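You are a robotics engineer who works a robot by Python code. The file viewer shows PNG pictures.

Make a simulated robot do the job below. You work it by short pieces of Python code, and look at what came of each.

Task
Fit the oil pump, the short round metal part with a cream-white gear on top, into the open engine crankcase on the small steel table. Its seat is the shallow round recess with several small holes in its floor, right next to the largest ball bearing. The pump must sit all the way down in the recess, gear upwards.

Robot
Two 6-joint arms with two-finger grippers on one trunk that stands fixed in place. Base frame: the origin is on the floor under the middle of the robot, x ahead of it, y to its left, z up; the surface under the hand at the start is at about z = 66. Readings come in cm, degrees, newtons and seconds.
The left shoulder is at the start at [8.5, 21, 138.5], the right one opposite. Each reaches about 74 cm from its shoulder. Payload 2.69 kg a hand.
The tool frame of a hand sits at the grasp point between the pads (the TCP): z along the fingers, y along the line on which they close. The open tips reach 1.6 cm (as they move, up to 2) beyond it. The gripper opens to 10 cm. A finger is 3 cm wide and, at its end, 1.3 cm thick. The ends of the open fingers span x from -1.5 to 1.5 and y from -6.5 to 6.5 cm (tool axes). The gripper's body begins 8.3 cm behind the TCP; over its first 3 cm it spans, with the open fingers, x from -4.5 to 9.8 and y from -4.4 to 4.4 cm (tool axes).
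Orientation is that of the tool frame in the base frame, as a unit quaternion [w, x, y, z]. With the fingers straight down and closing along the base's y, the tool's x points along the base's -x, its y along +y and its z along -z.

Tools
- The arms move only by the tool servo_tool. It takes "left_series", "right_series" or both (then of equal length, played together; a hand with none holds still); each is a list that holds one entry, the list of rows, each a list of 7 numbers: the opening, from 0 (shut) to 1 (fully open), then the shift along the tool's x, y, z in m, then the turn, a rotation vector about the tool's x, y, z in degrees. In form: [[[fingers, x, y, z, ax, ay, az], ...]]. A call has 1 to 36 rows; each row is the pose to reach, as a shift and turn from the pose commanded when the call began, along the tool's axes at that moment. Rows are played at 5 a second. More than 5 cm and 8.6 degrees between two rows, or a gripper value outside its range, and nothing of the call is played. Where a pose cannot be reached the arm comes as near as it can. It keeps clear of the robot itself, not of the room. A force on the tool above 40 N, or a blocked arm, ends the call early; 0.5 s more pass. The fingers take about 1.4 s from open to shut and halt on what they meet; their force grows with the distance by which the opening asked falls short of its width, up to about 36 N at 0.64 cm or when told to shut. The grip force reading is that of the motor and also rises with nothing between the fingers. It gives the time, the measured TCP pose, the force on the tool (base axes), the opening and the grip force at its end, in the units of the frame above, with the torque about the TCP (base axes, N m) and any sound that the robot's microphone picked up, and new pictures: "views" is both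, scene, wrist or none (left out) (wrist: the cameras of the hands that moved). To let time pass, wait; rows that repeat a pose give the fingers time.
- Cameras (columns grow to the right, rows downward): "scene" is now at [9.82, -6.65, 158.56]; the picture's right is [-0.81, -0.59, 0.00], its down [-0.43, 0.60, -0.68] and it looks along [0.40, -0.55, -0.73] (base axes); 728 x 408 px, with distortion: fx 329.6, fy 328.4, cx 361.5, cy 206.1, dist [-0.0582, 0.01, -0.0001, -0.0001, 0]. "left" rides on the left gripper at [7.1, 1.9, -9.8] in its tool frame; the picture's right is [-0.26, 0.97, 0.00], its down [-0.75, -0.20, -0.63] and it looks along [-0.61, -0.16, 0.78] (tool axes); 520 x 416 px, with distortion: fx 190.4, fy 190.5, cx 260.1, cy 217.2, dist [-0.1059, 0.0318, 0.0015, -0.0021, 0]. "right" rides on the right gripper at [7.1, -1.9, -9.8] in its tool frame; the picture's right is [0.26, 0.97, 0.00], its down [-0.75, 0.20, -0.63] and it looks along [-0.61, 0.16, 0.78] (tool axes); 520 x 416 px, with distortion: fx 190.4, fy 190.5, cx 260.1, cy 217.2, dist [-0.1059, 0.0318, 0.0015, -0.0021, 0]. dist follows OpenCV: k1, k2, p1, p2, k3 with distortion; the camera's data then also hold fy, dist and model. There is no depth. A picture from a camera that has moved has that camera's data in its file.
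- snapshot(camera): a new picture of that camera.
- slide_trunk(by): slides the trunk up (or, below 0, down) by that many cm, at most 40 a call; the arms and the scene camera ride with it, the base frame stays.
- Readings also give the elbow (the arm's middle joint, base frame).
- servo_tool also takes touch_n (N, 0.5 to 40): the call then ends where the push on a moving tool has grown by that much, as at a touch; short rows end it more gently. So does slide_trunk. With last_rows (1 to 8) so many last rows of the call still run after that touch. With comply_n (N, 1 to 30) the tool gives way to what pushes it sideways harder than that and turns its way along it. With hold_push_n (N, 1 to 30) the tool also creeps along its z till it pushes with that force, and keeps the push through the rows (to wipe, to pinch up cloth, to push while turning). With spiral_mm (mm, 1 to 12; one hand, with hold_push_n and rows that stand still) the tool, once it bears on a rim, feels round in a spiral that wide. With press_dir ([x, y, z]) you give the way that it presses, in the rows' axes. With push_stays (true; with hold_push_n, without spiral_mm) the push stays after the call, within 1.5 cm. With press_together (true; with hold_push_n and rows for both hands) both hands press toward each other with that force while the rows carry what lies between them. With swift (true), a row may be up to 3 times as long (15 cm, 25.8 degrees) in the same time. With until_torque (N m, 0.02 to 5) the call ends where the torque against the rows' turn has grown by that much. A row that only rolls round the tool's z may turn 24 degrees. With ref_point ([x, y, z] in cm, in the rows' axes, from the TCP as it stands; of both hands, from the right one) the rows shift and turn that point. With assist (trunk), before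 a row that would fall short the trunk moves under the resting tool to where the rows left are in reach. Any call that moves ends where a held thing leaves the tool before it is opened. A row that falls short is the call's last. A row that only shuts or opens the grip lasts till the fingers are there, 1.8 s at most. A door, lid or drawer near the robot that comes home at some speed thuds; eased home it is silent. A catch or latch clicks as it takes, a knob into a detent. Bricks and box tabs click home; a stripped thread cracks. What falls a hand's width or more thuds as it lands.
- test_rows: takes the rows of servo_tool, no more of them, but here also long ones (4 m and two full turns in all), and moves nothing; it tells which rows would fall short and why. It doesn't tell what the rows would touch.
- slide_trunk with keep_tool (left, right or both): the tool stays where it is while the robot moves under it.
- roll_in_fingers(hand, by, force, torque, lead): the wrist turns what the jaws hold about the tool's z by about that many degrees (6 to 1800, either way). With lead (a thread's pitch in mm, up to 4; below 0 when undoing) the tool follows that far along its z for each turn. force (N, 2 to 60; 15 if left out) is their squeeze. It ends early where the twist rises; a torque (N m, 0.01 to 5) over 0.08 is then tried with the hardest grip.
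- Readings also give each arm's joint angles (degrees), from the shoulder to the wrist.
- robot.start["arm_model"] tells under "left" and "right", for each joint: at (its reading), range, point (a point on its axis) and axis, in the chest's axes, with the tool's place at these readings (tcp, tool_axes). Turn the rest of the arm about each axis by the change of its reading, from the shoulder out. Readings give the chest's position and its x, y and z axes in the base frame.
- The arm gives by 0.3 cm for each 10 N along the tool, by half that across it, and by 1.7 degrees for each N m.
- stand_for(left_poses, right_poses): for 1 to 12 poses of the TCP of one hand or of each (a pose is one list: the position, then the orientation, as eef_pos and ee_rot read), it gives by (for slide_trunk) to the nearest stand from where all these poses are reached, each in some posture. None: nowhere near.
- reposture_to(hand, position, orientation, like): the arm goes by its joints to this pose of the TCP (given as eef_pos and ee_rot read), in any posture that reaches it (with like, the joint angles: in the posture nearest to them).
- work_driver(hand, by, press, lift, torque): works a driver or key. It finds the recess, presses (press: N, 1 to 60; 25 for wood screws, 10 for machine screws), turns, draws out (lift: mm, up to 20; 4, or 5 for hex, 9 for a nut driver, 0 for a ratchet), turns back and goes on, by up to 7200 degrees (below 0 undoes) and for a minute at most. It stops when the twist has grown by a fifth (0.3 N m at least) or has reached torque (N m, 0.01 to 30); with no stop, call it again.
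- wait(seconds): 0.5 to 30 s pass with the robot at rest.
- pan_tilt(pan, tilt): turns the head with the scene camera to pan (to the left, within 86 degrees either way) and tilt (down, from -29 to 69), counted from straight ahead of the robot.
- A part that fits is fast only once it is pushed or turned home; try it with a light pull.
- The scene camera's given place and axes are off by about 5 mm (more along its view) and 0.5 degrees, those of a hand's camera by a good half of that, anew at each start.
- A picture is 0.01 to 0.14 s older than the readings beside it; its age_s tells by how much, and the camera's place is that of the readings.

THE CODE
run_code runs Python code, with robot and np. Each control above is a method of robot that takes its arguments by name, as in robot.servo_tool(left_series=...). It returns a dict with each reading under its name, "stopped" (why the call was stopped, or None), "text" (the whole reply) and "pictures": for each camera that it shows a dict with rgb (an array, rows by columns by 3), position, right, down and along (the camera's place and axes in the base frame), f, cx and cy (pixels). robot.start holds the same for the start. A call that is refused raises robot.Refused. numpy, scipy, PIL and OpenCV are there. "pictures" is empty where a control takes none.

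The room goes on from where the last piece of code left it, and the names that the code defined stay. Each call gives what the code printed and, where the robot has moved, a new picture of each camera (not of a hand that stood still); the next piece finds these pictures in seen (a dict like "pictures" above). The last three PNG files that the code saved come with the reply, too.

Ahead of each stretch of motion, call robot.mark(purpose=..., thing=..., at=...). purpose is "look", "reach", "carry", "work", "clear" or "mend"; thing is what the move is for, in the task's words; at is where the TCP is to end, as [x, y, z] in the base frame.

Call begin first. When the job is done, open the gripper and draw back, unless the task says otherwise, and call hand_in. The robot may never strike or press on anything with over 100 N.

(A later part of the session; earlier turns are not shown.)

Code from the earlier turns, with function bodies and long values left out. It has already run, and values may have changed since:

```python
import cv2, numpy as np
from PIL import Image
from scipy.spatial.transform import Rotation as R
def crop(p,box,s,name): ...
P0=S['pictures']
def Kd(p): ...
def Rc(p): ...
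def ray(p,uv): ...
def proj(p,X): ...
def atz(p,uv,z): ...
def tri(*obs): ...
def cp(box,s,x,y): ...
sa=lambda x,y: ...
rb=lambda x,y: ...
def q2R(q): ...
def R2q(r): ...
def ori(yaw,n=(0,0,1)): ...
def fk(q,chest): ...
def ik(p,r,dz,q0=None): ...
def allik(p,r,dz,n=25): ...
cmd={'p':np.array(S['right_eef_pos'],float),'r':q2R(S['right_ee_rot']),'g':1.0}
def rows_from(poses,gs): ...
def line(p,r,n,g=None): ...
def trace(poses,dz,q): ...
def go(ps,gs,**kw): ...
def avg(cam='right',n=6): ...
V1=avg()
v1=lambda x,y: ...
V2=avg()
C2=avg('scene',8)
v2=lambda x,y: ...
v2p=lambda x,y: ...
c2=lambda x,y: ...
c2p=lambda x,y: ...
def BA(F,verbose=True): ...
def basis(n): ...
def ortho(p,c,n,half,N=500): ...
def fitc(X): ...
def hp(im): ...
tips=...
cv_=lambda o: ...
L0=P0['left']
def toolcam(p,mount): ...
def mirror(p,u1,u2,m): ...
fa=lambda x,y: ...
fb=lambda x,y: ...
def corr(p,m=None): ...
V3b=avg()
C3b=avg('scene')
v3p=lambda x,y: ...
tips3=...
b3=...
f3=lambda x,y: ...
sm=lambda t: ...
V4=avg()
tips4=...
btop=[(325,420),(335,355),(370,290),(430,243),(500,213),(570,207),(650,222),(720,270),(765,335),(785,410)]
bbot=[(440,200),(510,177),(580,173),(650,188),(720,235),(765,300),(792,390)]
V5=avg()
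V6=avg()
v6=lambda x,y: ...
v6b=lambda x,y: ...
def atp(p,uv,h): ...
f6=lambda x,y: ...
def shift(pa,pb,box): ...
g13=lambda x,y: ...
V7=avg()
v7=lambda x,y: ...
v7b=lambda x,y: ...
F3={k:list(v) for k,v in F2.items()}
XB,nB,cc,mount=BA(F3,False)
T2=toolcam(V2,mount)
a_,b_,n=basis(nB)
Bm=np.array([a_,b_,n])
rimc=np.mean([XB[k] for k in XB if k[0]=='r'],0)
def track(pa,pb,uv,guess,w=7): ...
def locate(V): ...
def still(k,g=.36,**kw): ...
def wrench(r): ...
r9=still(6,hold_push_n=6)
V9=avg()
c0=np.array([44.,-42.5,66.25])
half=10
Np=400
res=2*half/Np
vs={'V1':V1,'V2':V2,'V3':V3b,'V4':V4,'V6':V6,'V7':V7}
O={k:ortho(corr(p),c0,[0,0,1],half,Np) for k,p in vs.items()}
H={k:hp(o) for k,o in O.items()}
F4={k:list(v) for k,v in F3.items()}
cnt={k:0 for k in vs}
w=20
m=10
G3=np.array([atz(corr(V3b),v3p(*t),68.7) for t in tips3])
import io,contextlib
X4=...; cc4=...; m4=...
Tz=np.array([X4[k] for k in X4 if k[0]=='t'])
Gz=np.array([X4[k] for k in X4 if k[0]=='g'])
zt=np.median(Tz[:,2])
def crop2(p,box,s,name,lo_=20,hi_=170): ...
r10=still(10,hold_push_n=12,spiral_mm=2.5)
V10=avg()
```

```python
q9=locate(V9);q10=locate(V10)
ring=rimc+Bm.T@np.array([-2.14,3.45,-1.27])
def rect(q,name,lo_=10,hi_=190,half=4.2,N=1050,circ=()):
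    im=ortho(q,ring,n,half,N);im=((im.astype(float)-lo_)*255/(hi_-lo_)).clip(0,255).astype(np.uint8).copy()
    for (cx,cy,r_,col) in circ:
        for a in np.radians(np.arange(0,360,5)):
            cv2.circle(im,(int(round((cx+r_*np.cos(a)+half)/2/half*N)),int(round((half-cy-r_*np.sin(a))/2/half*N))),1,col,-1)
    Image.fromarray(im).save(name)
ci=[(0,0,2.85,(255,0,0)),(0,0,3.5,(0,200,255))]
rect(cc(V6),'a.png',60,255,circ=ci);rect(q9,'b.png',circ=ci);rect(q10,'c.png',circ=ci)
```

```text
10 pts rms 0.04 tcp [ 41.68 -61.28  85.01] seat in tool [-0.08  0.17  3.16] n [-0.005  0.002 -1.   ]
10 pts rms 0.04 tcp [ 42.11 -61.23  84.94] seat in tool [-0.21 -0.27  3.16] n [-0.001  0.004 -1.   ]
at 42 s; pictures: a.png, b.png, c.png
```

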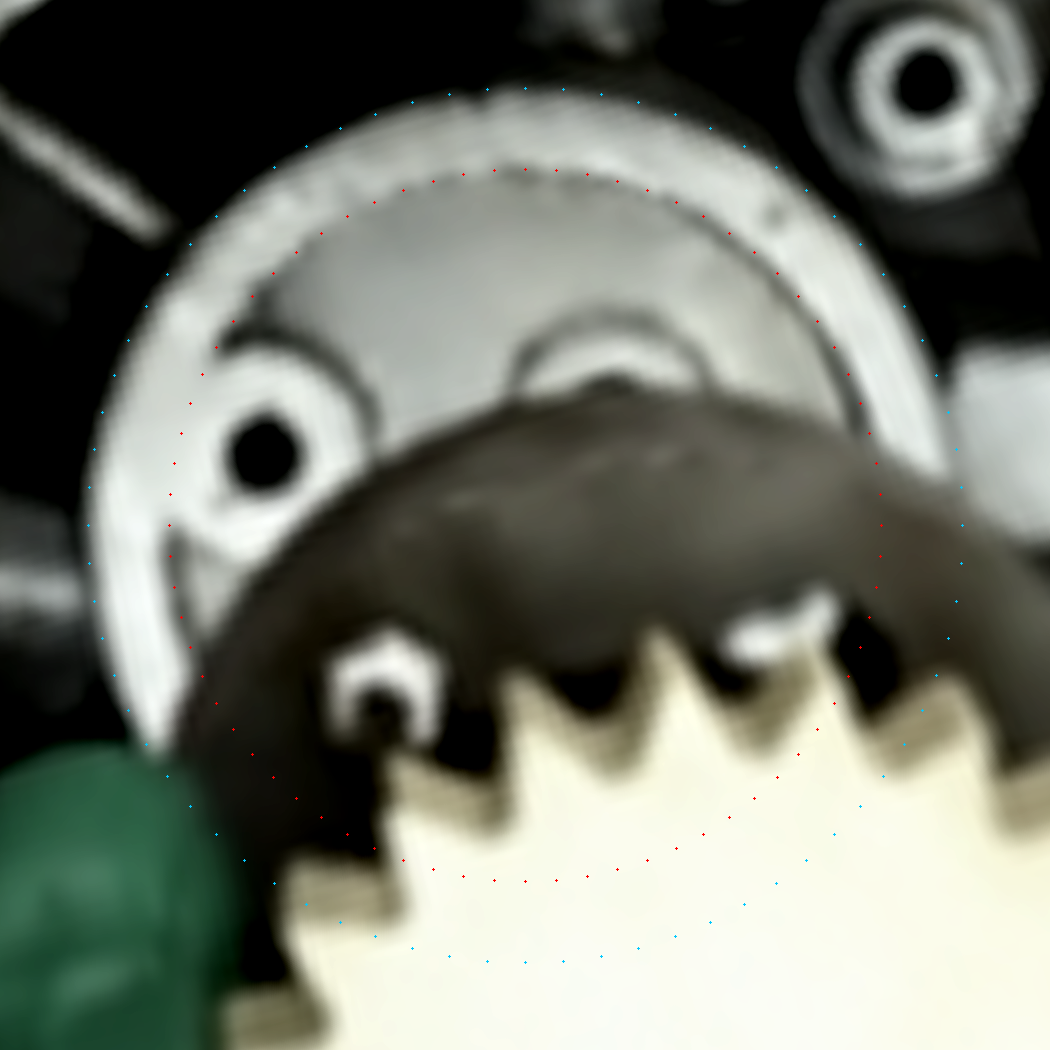

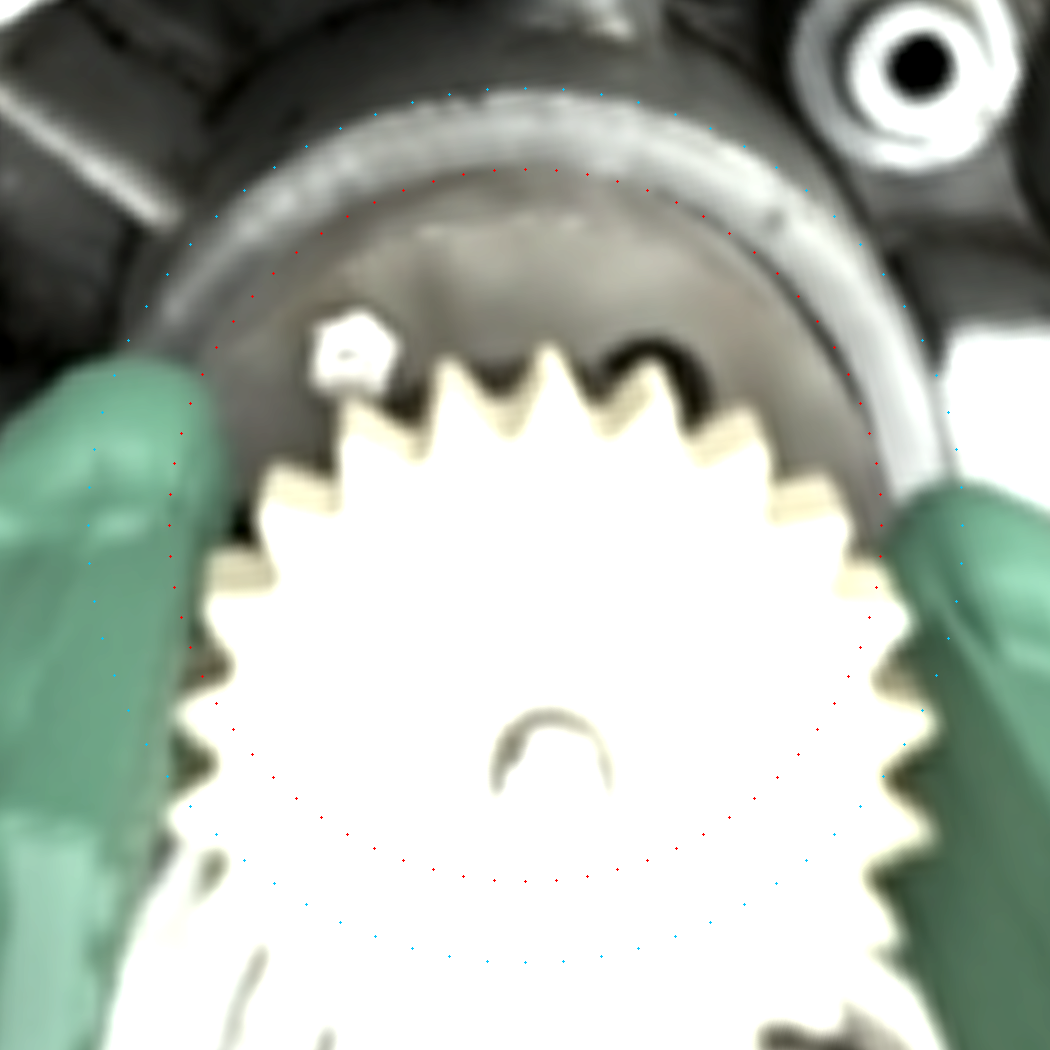

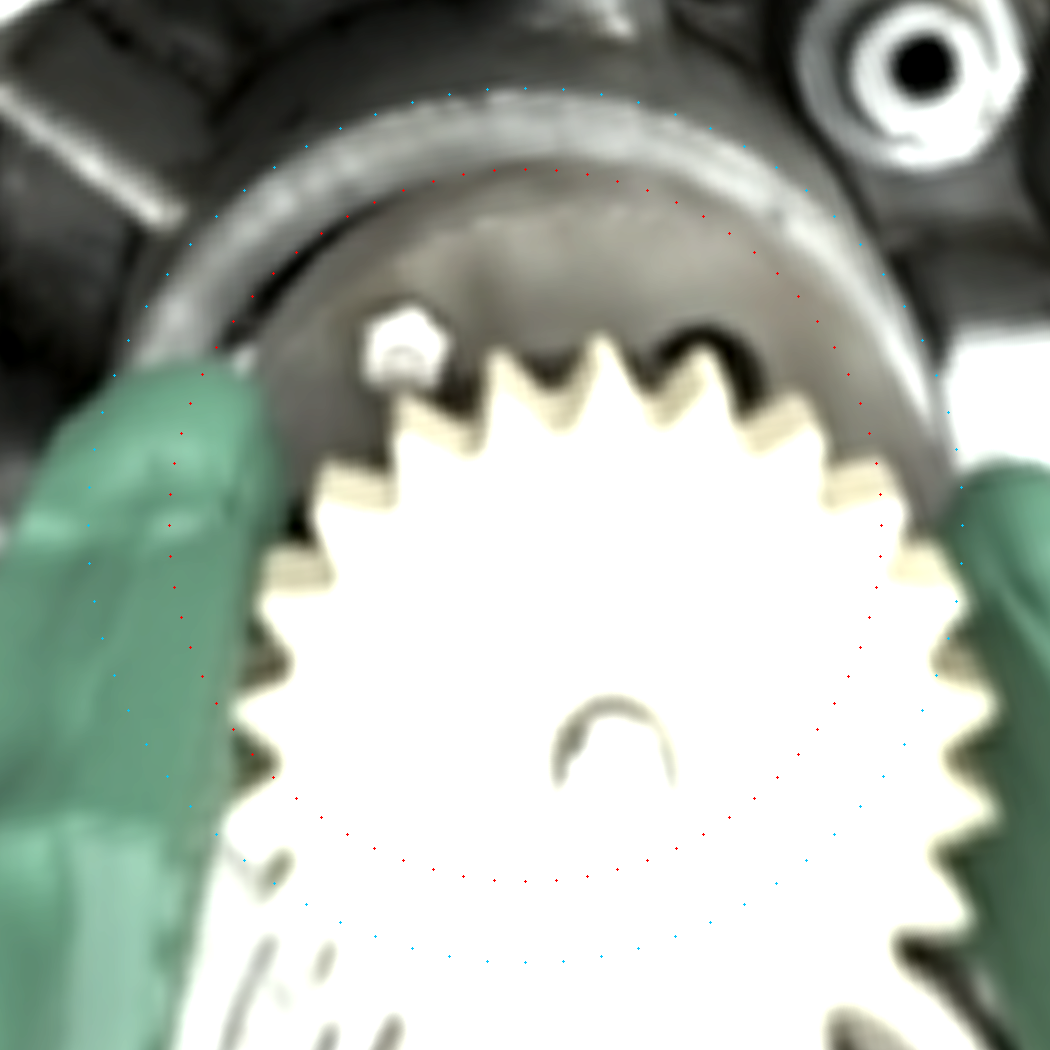

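```python
pc=np.array([-.05,.08,3.07]);ring=rimc+Bm.T@np.array([-2.16,3.45,-1.27])
Rt9=Rc(q9)@Rc(T2).T
ex=Rt9[:,0]-n*(Rt9[:,0]@n);ex/=np.linalg.norm(ex);RS=np.c_[ex,np.cross(-n,ex),-n]   # seat frame, like the tool's
def state(show=True):
    V=avg()
    with contextlib.redirect_stdout(io.StringIO()): q=locate(V)
    Rt=Rc(q)@Rc(T2).T;pt=q['position']-Rt@T2['position']
    c=RS.T@(pt+Rt@pc-ring);a=np.degrees(R.from_matrix(RS.T@Rt).as_rotvec())
    print('pump bottom centre in seat frame',c.round(3),'turn',a.round(2),'in fingers',shift(V7,V,(256,198,272,214)),shift(V7,V,(242,162,256,174)))
    if show: crop2(V,(205,125,325,245),9,'a.png',10,210)
    return V,q,c,a
def rel(rows,g=.36,**kw):
    r=robot.servo_tool(right_series=[[[g]+[float(x)/100 for x in w[:3]]+[float(x) for x in w[3:]] for w in rows]],**kw)
    cmd.update(p=np.array(r['right_eef_pos'],float),r=q2R(r['right_ee_rot']),g=g)
    print('\n'.join(l for l in r['text'].split('\n') if not l.startswith(('left','chest','head','trunk'))));wrench(r);return r
robot.mark(purpose='mend',thing='oil pump',at=(ring+3.5*n-.2*ex).round(2).tolist())
r11=rel([[0,0,-.35,0,0,0],[-.15,-.1,-.55,0,-1.2,0],[-.35,-.22,-.65,0,-3,0],[-.53,-.33,-.65,0,-4.4,0],[-.6,-.37,-.6,0,-5,0]],ref_point=pc.tolist())
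V11,q11,c11,a11=state()
```

```text
time_s: 43.4
right_eef_pos: [41.69, -61.39, 85.13]
right_ee_rot: [0.075, 0.744, 0.644, -0.161]
right_wrist_force: [0.4, 0.0, -1.9]
right_ft_torque: [0.0, 0.0, 0.0]
right_grip_width: 4.45
right_finger_force: 34.9
right_joint angles: [35.8, 47.7, 0.0, 48.6, 20.1, -95.8, 77.4]
right_elbow: [24.85, -40.69, 102.5]
right joints allow a turn about the tool's z of: [90.0, -250.0]
tool F [0.18 0.43 0.32] T [0. 0. 0.]
pump bottom centre in seat frame [-0.659  0.005 -0.182] turn [ 0.3  -4.96 -0.55] in fingers (array([0.01, 0.27]), 0.985) (array([-0.14,  0.14]), 0.991)
at 43 s; pictures: scene, right, a.png
```

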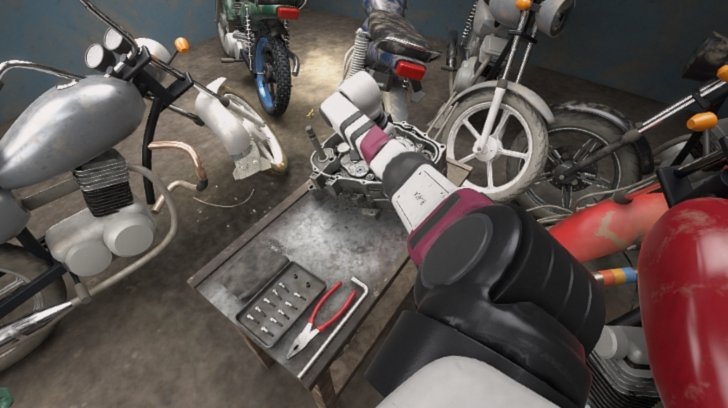

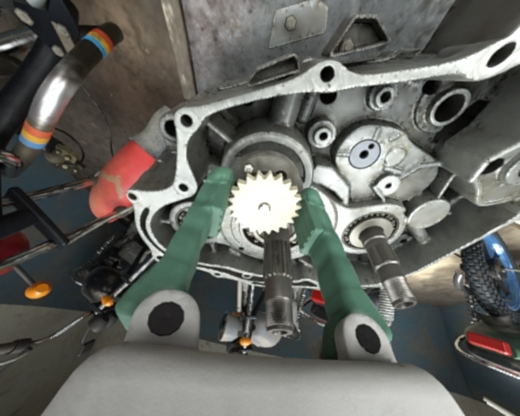

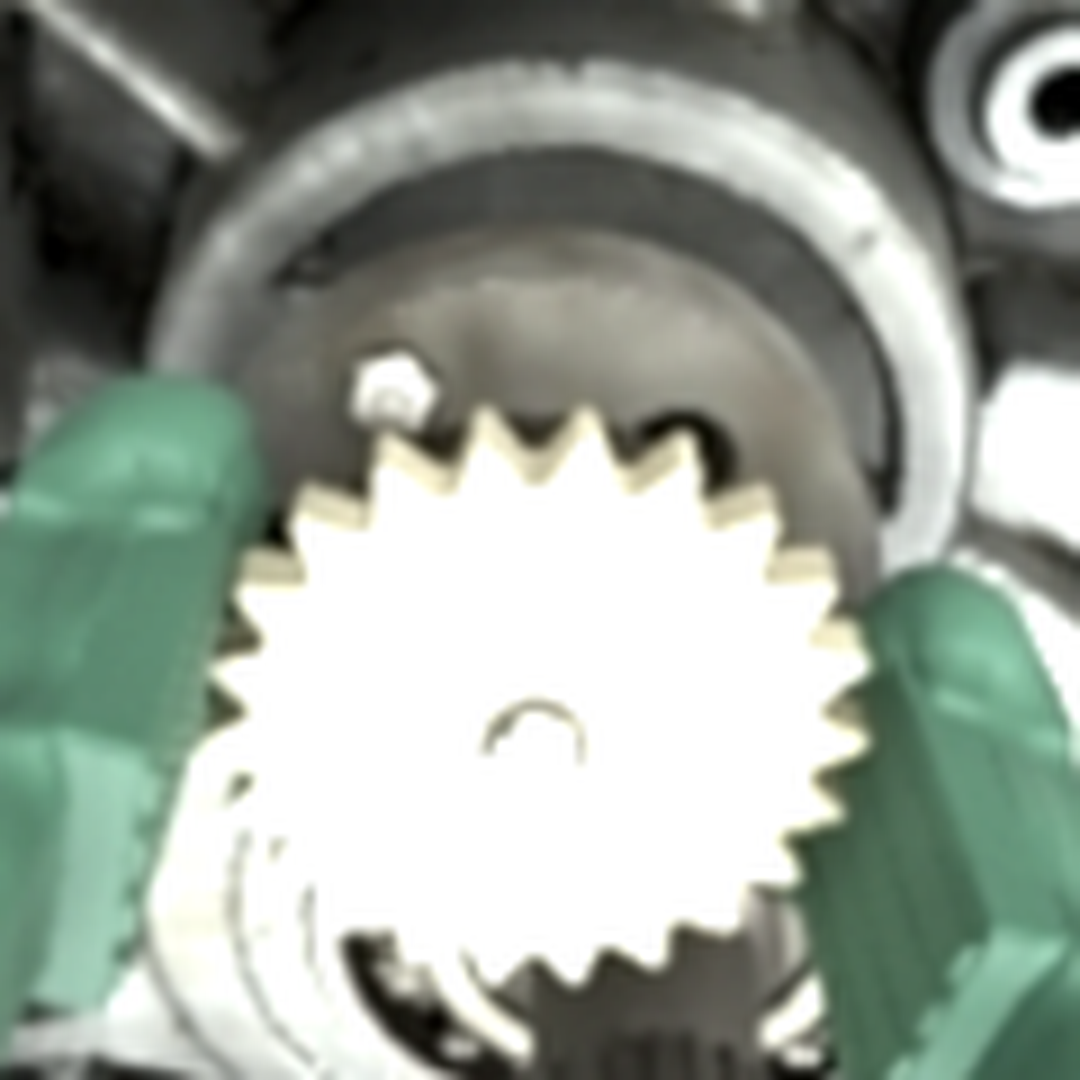

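```python
robot.mark(purpose='work',thing='oil pump',at=(ring+3.05*n).round(2).tolist())
r12=rel([[x,0,z,0,0,0] for x,z in((.1,.08),(.2,.16),(.3,.2),(.35,.2),(.35,.2))],hold_push_n=5)
V12,q12,c12,a12=state()
```

```text
time_s: 44.5
right_eef_pos: [41.71, -61.35, 84.94]
right_ee_rot: [0.075, 0.745, 0.642, -0.162]
right_wrist_force: [1.3, 0.8, 4.2]
right_ft_torque: [0.05, 0.02, 0.02]
right_grip_width: 4.45
right_finger_force: 34.6
right_joint angles: [35.3, 47.4, 0.0, 49.1, 20.0, -95.9, 77.8]
right_elbow: [24.63, -40.72, 102.71]
right joints allow a turn about the tool's z of: [90.0, -250.0]
tool F [-1.02  0.6  -5.78] T [ 0.018  0.044 -0.032]
pump bottom centre in seat frame [-0.408 -0.005 -0.112] turn [ 0.24 -5.12 -0.53] in fingers (array([-0.02,  0.27]), 0.982) (array([-0.11,  0.14]), 0.992)
at 45 s; pictures: scene, a.png
```

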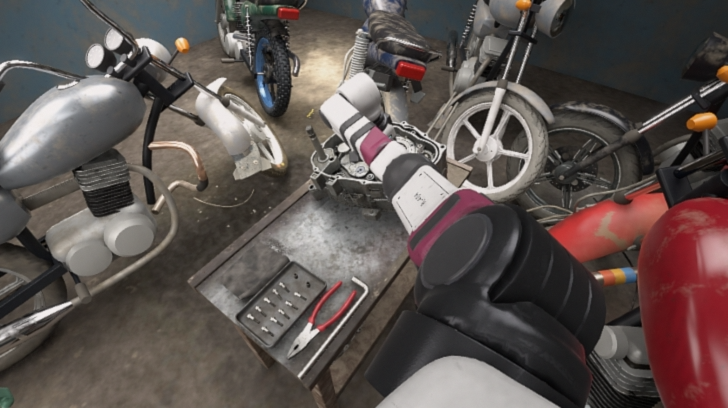

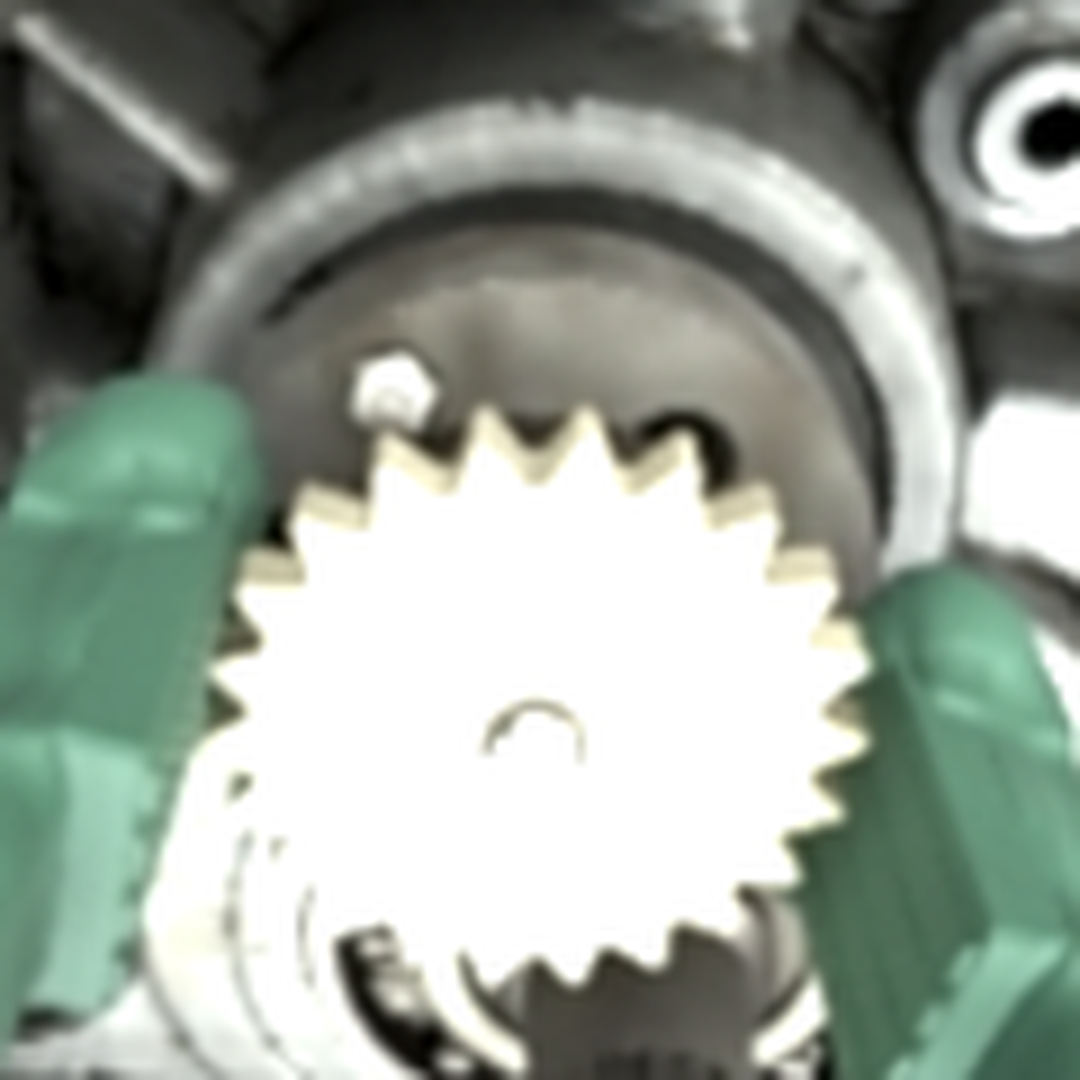

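```python
def unwrap(p,c,r_=2.8,a0=0,a1=250,z0=-.6,z1=1.5,s=90):
    A=np.radians(np.linspace(a0,a1,int(np.radians(a1-a0)*r_*s)));Z=np.linspace(z1,z0,int((z1-z0)*s))
    X=np.stack(np.broadcast_arrays(c[0]+r_*np.cos(A)[None],c[1]+r_*np.sin(A)[None],c[2]+Z[:,None]),-1)
    uv=proj(p,X.reshape(-1,3)).reshape(len(Z),len(A),2).astype(np.float32)
    im=cv2.remap(p['rgb'],uv[...,0],uv[...,1],cv2.INTER_CUBIC);im=((im.astype(float)-10)*1.4).clip(0,255).astype(np.uint8)
    for z in(0,1): im[np.argmin(abs(Z-z)),::8]=(255,0,0)
    for a in range(a0,a1,30): cv2.putText(im,str(a),(int(np.radians(a-a0)*r_*s),len(Z)-4),0,.5,(0,255,255),1)
    return im
cN=[46.79,-37.74,66.27]
cO=np.r_[fitc(np.array([atz(cc4(V2),v2p(*t)[1],69.08) for t in tips]))[0],66.27]
ims=[unwrap(cc4(V3b),cN),unwrap(cc4(V4),cN),unwrap(cc4(V2),cO),
 unwrap(cc4(C2),np.r_[atz(cc4(C2),c2p(445,385)[1],69.08)[:2],66.27]),unwrap(corr(C3b),np.r_[atz(corr(C3b),cp((292,236),22,445,340),69.08)[:2],66.27]),
 unwrap(L0,np.r_[atz(L0,cp((0,105),18,170,475),69.1)[:2],66.27]),unwrap(cc4(P0['right']),np.r_[atz(cc4(P0['right']),rb(914,579)[1],69.08)[:2],66.27])]
Image.fromarray(np.vstack(ims)).save('a.png')
im=ortho(cc4(V3b),[46.79,-37.74,67.27],[0,0,1],3.6,1080);Image.fromarray((255*(im/255.)**.7).astype(np.uint8)).save('b.png')
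crop(P0['right'],(238,140,268,170),30,'c.png')
```

```text
at 45 s; pictures: a.png, b.png, c.png
```

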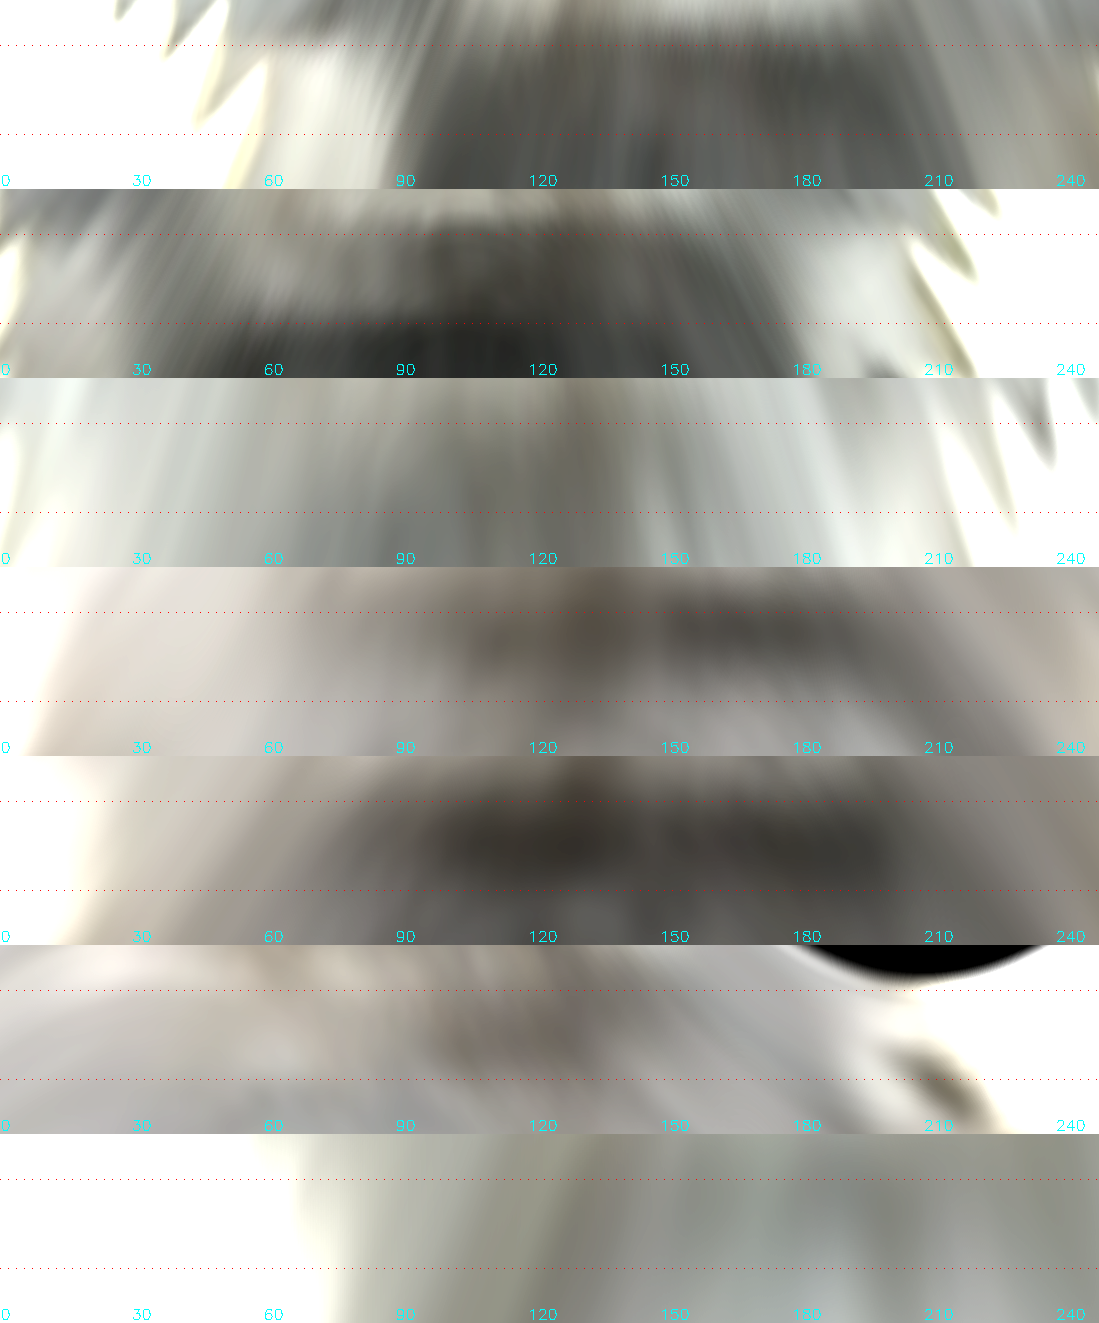

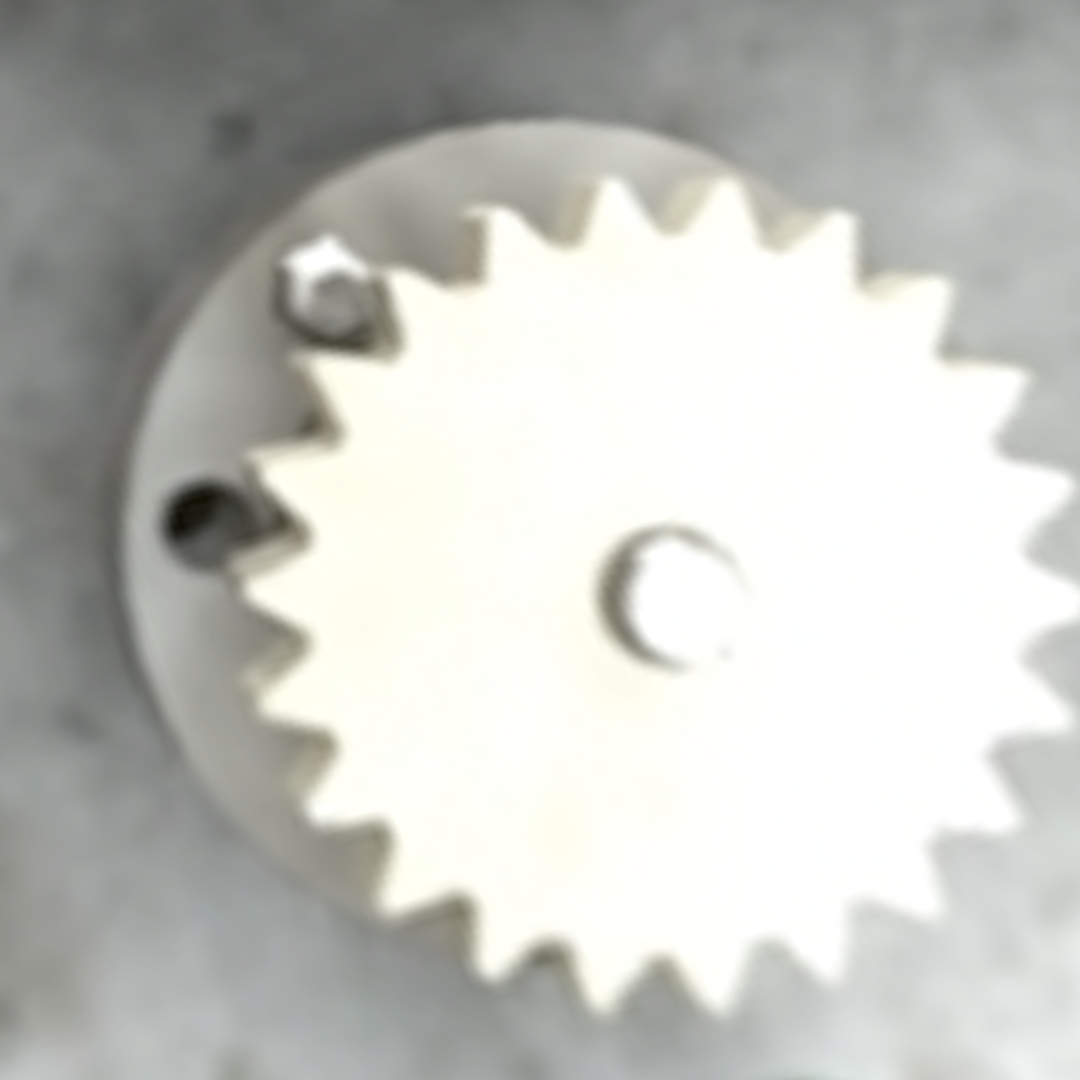

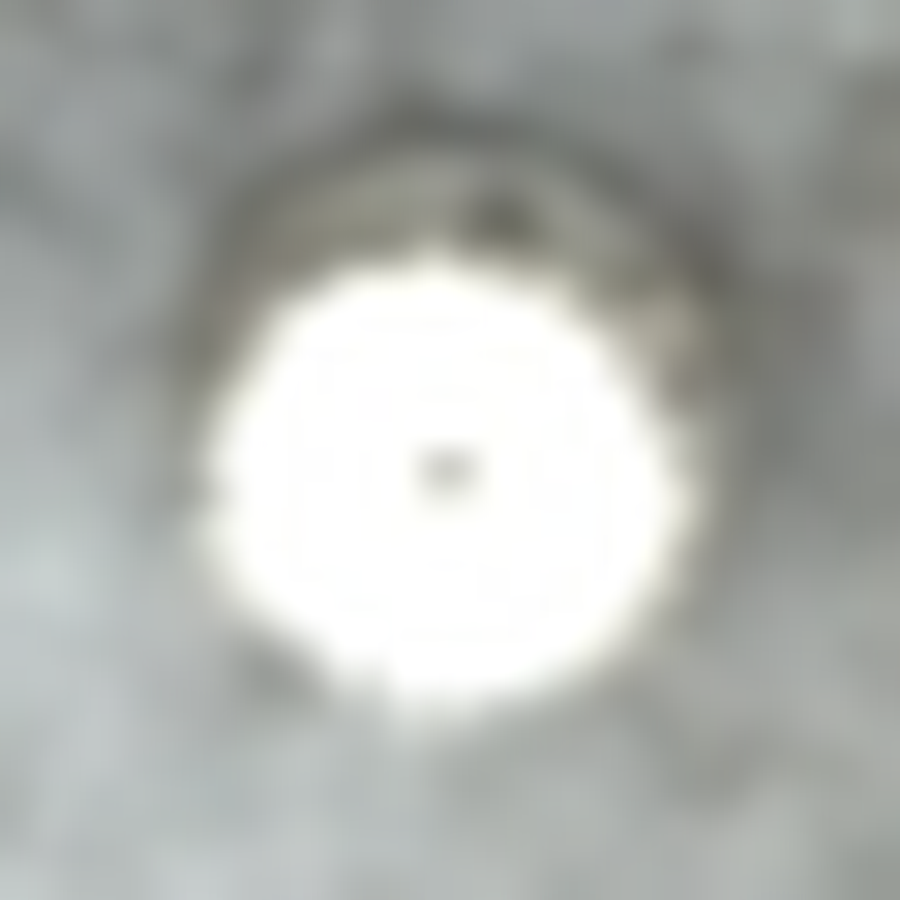

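```python
r13=rel([[x,0,0,0,0,0] for x in(.1,.2,.3,.33,.33,.33)],hold_push_n=5)
V13,q13,c13,a13=state()
```

```text
time_s: 45.9
right_eef_pos: [41.79, -61.05, 84.96]
right_ee_rot: [0.076, 0.745, 0.643, -0.162]
right_wrist_force: [0.8, -1.4, 4.8]
right_mean force: [1.13, -0.94, 4.31]
right_ft_torque: [0.01, 0.1, -0.01]
right_grip_width: 4.45
right_finger_force: 34.8
right_joint angles: [35.0, 47.1, 0.0, 50.1, 19.8, -96.4, 78.3]
right_elbow: [24.62, -40.24, 102.42]
right joints allow a turn about the tool's z of: [90.0, -250.0]
tool F [-2.71  0.71 -5.3 ] T [ 0.098 -0.005 -0.024]
pump bottom centre in seat frame [-0.143 -0.004 -0.11 ] turn [ 0.25 -5.22 -0.58] in fingers (array([-0.01,  0.25]), 0.987) (array([-0.1 ,  0.14]), 0.992)
at 46 s; pictures: scene, a.png
```

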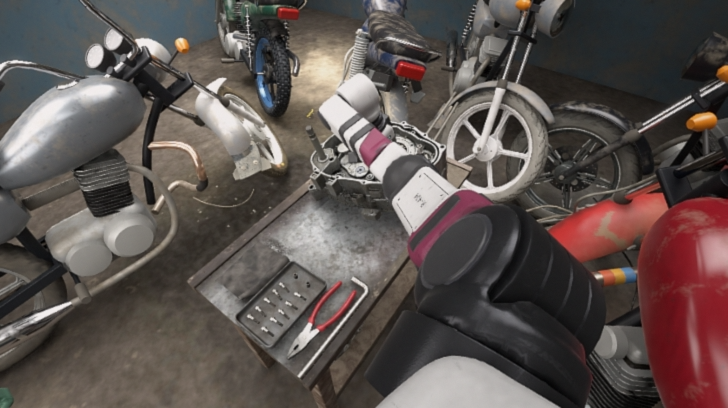

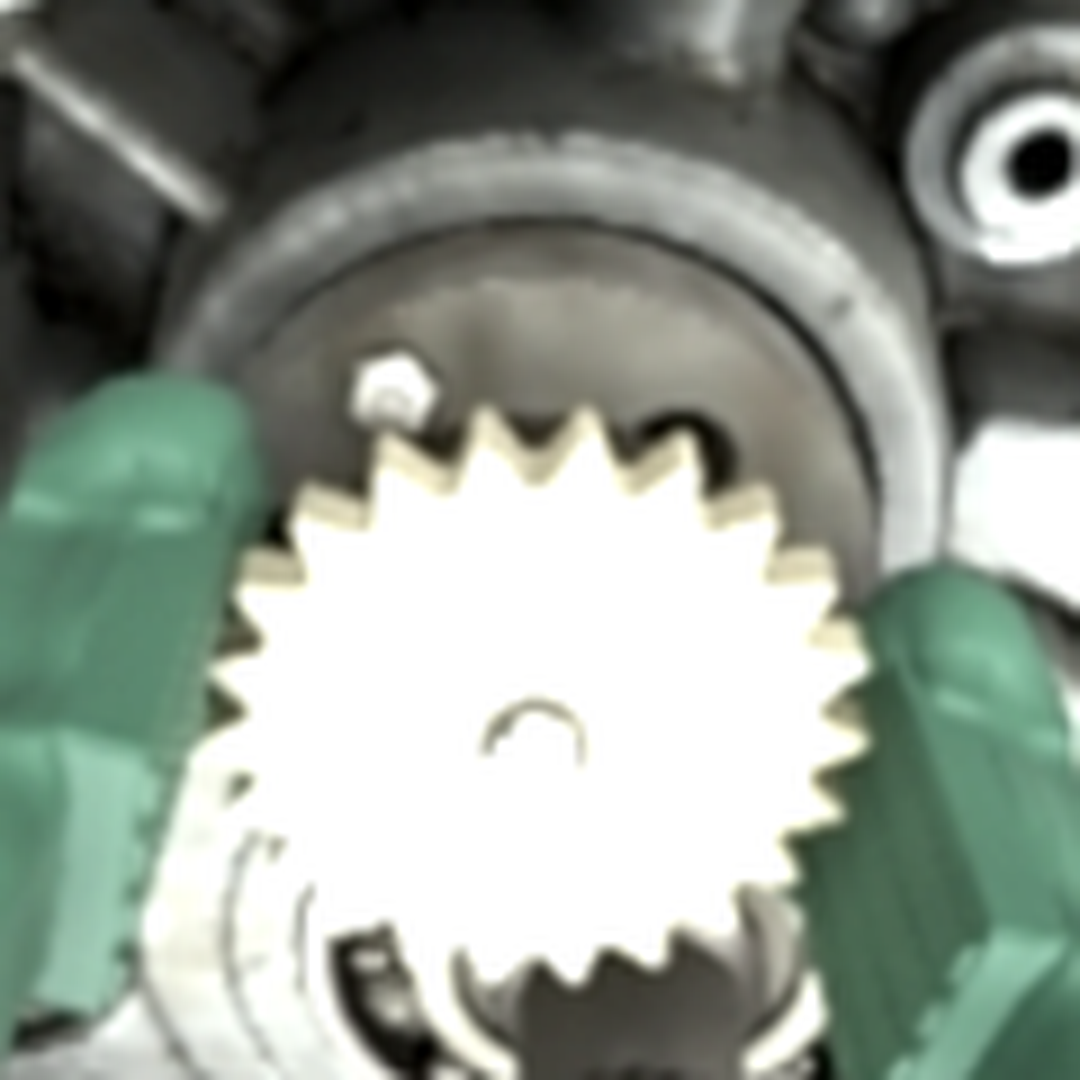

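```python
s_=robot.snapshot(camera='right');print([k for k in s_])
def meanw(k=5):
    Fs=[];Ts=[]
    for i in range(k):
        r=robot.wait(seconds=.5);Fs.append(r.get('right_mean force',r['right_wrist_force']));Ts.append(r['right_ft_torque'])
    Ri=q2R(r['right_ee_rot']).inv();f=Ri.apply(np.mean(Fs,0)+[0,0,1.7]);t=Ri.apply(np.mean(Ts,0))
    print(np.array(Fs).T,np.array(Ts).T,sep='\n')
    print('F',f.round(2),'T',t.round(3),'CoP',np.round([(t[1]-.0307*f[0])/-f[2]*100,(t[0]+.0307*f[1])/f[2]*100],2))
meanw(4)
rect(q13,'a.png',circ=ci);rect(q11,'b.png',circ=ci)
```

```text
['stopped', 'text', 'taken', 'pictures']
[[ 1.23  1.21  0.59 -0.29]
 [-0.99 -1.03 -1.16 -0.17]
 [ 4.33  4.7   4.37  2.96]]
[[ 0.04  0.06  0.    0.04]
 [ 0.12  0.13  0.1   0.12]
 [ 0.03  0.03  0.   -0.02]]
F [-2.65  0.25 -5.25] T [ 0.111  0.014 -0.052] CoP [ 1.82 -2.25]
at 48 s; pictures: scene, a.png, b.png
```

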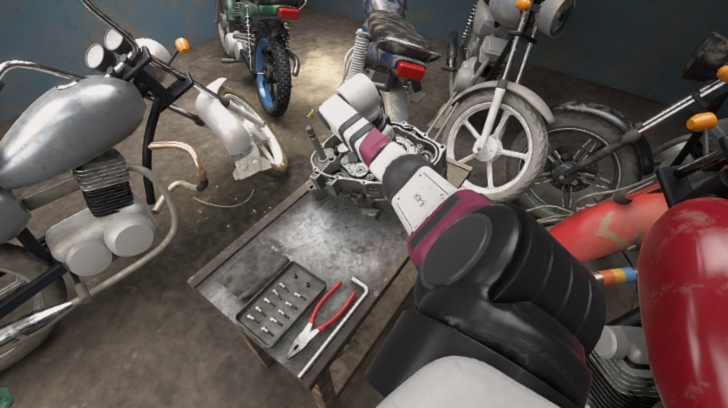

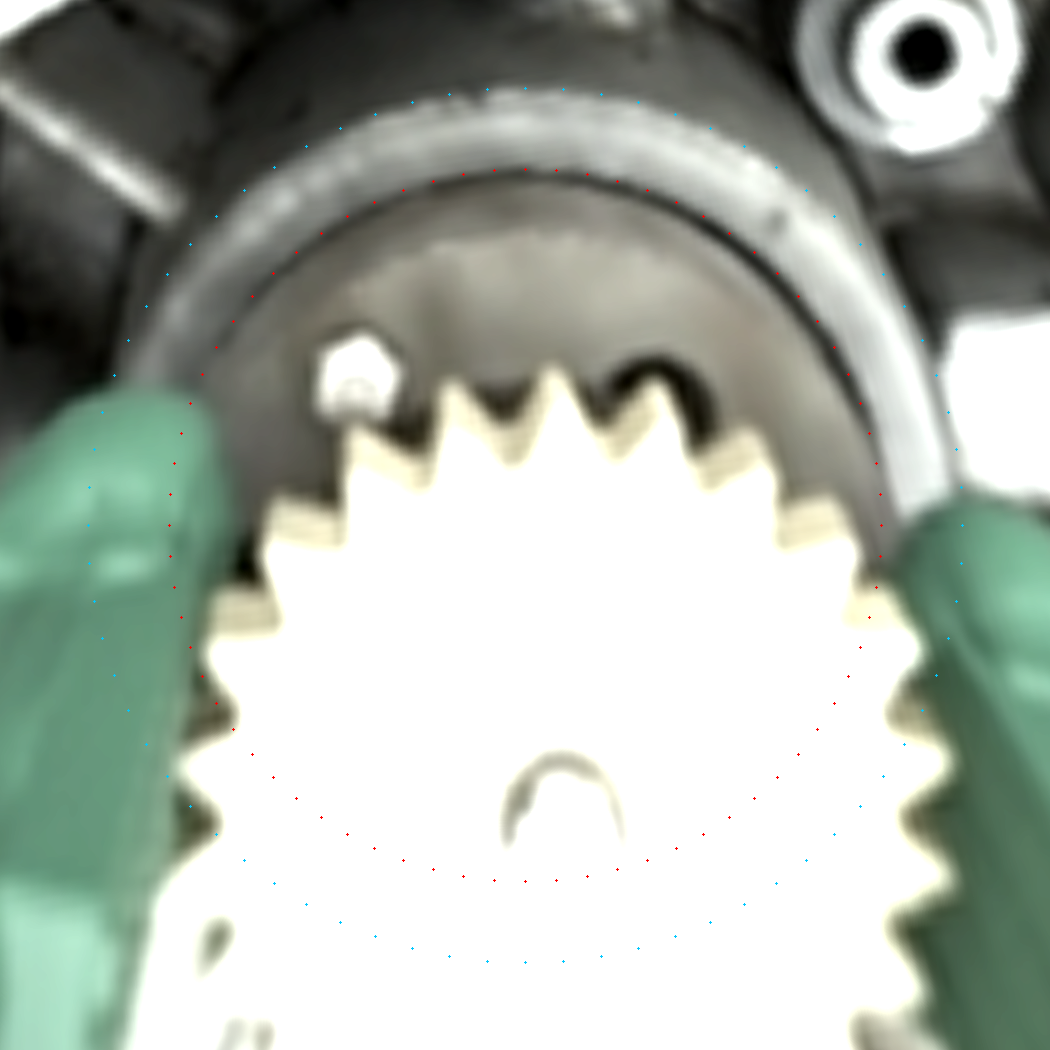

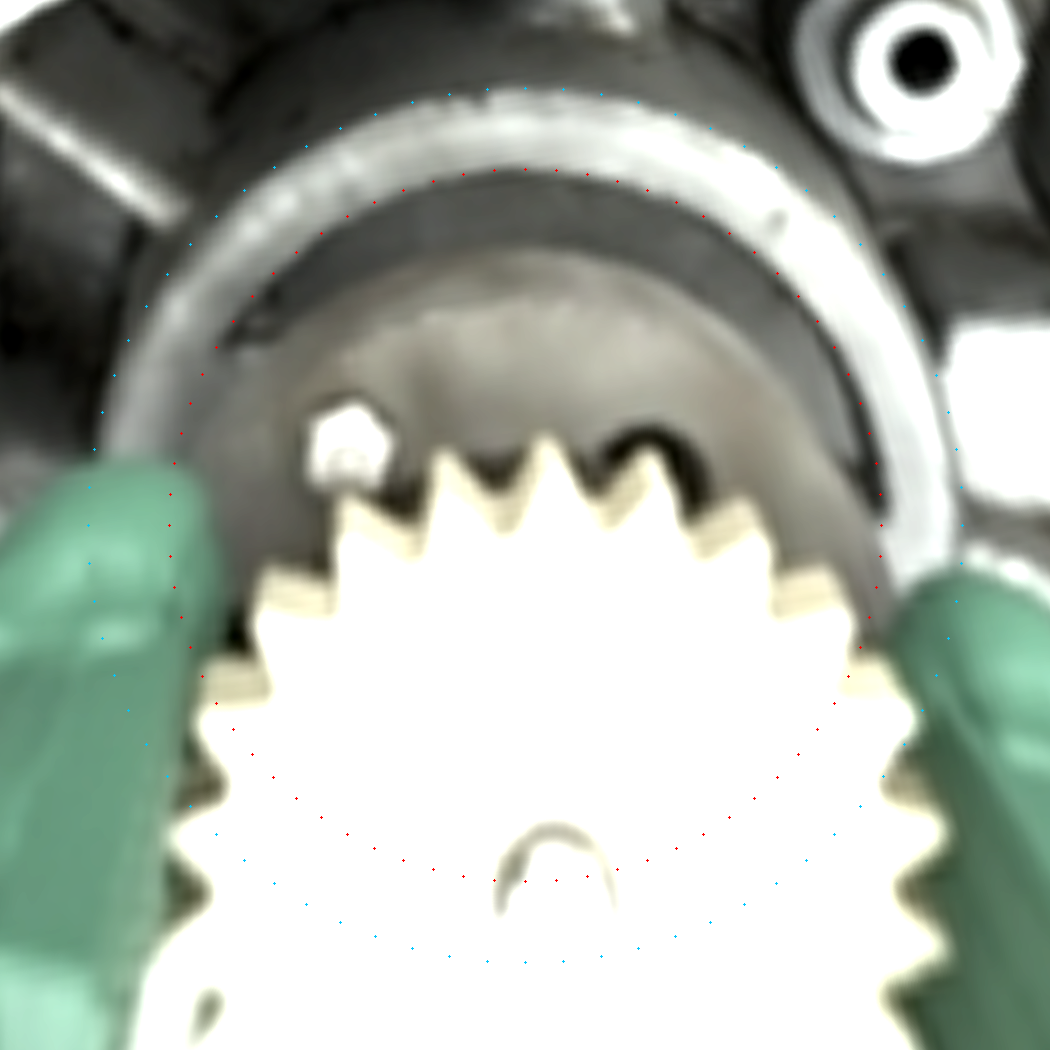

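```python
r14=rel([[-.03,y,0,0,0,0] for y in(.05,.1,.15,.15,.15,.15,.15)],hold_push_n=6)
V14,q14,c14,a14=state()
```

```text
time_s: 49.5
right_eef_pos: [41.87, -61.05, 84.86]
right_ee_rot: [0.076, 0.745, 0.642, -0.162]
right_wrist_force: [-1.8, 1.8, 4.0]
right_mean force: [-1.01, 1.84, 4.15]
right_ft_torque: [0.06, 0.01, 0.0]
right_grip_width: 4.45
right_finger_force: 34.5
right_joint angles: [35.7, 46.9, 0.0, 48.6, 19.6, -95.7, 77.9]
right_elbow: [24.93, -40.05, 102.51]
right joints allow a turn about the tool's z of: [90.0, -250.0]
tool F [-0.32 -1.83 -5.73] T [ 0.017  0.057 -0.012]
pump bottom centre in seat frame [-0.101  0.09  -0.086] turn [ 0.25 -5.04 -0.55] in fingers (array([-0.02,  0.27]), 0.986) (array([-0.15,  0.13]), 0.99)
at 50 s; pictures: scene, a.png
```

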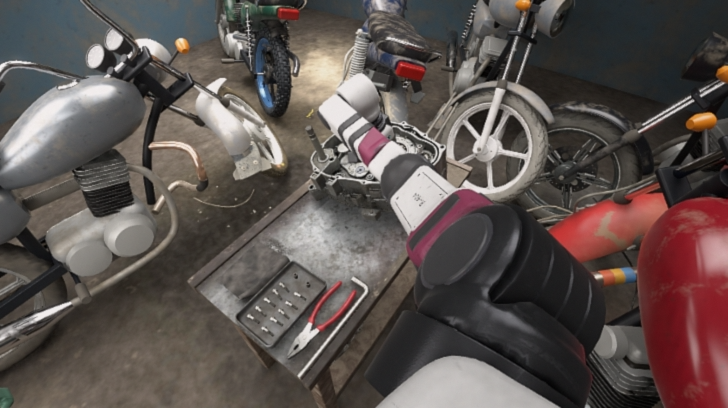

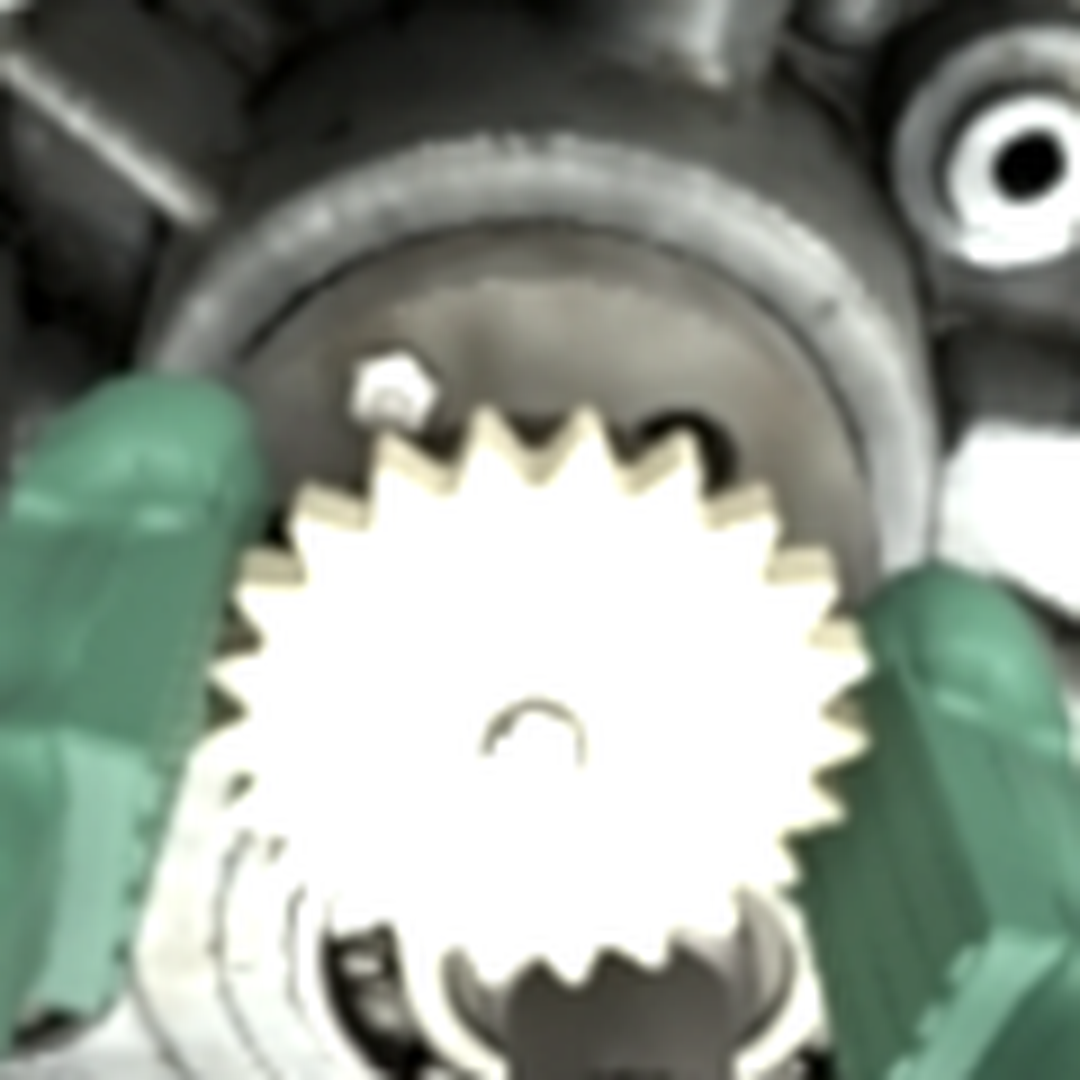

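```python
r15=rel([[.02*k,-.05*k,0,0,5.1*k,0] for k in [sm(i/7) for i in range(1,8)]+[1,1]],hold_push_n=8,ref_point=[.8,.08,3.07])
V15,q15,c15,a15=state()
```

```text
time_s: 51.5
right_eef_pos: [41.81, -61.28, 84.9]
right_ee_rot: [0.052, 0.749, 0.648, -0.128]
right_wrist_force: [0.6, 0.6, 6.4]
right_mean force: [-0.8, 2.16, 6.23]
right_ft_torque: [-0.09, -0.11, 0.04]
right_grip_width: 4.45
right_finger_force: 35.0
right_joint angles: [38.3, 48.8, 0.0, 42.9, 24.4, -94.0, 74.6]
right_elbow: [25.48, -40.79, 103.97]
right joints allow a turn about the tool's z of: [90.0, -240.0]
tool F [-0.04 -1.8  -7.86] T [-0.127 -0.075 -0.   ]
pump bottom centre in seat frame [-0.11   0.106 -0.005] turn [-0.19 -0.35 -0.91] in fingers (array([0.04, 0.21]), 0.988) (array([-0.09,  0.15]), 0.996)
at 52 s; pictures: scene, right, a.png
```

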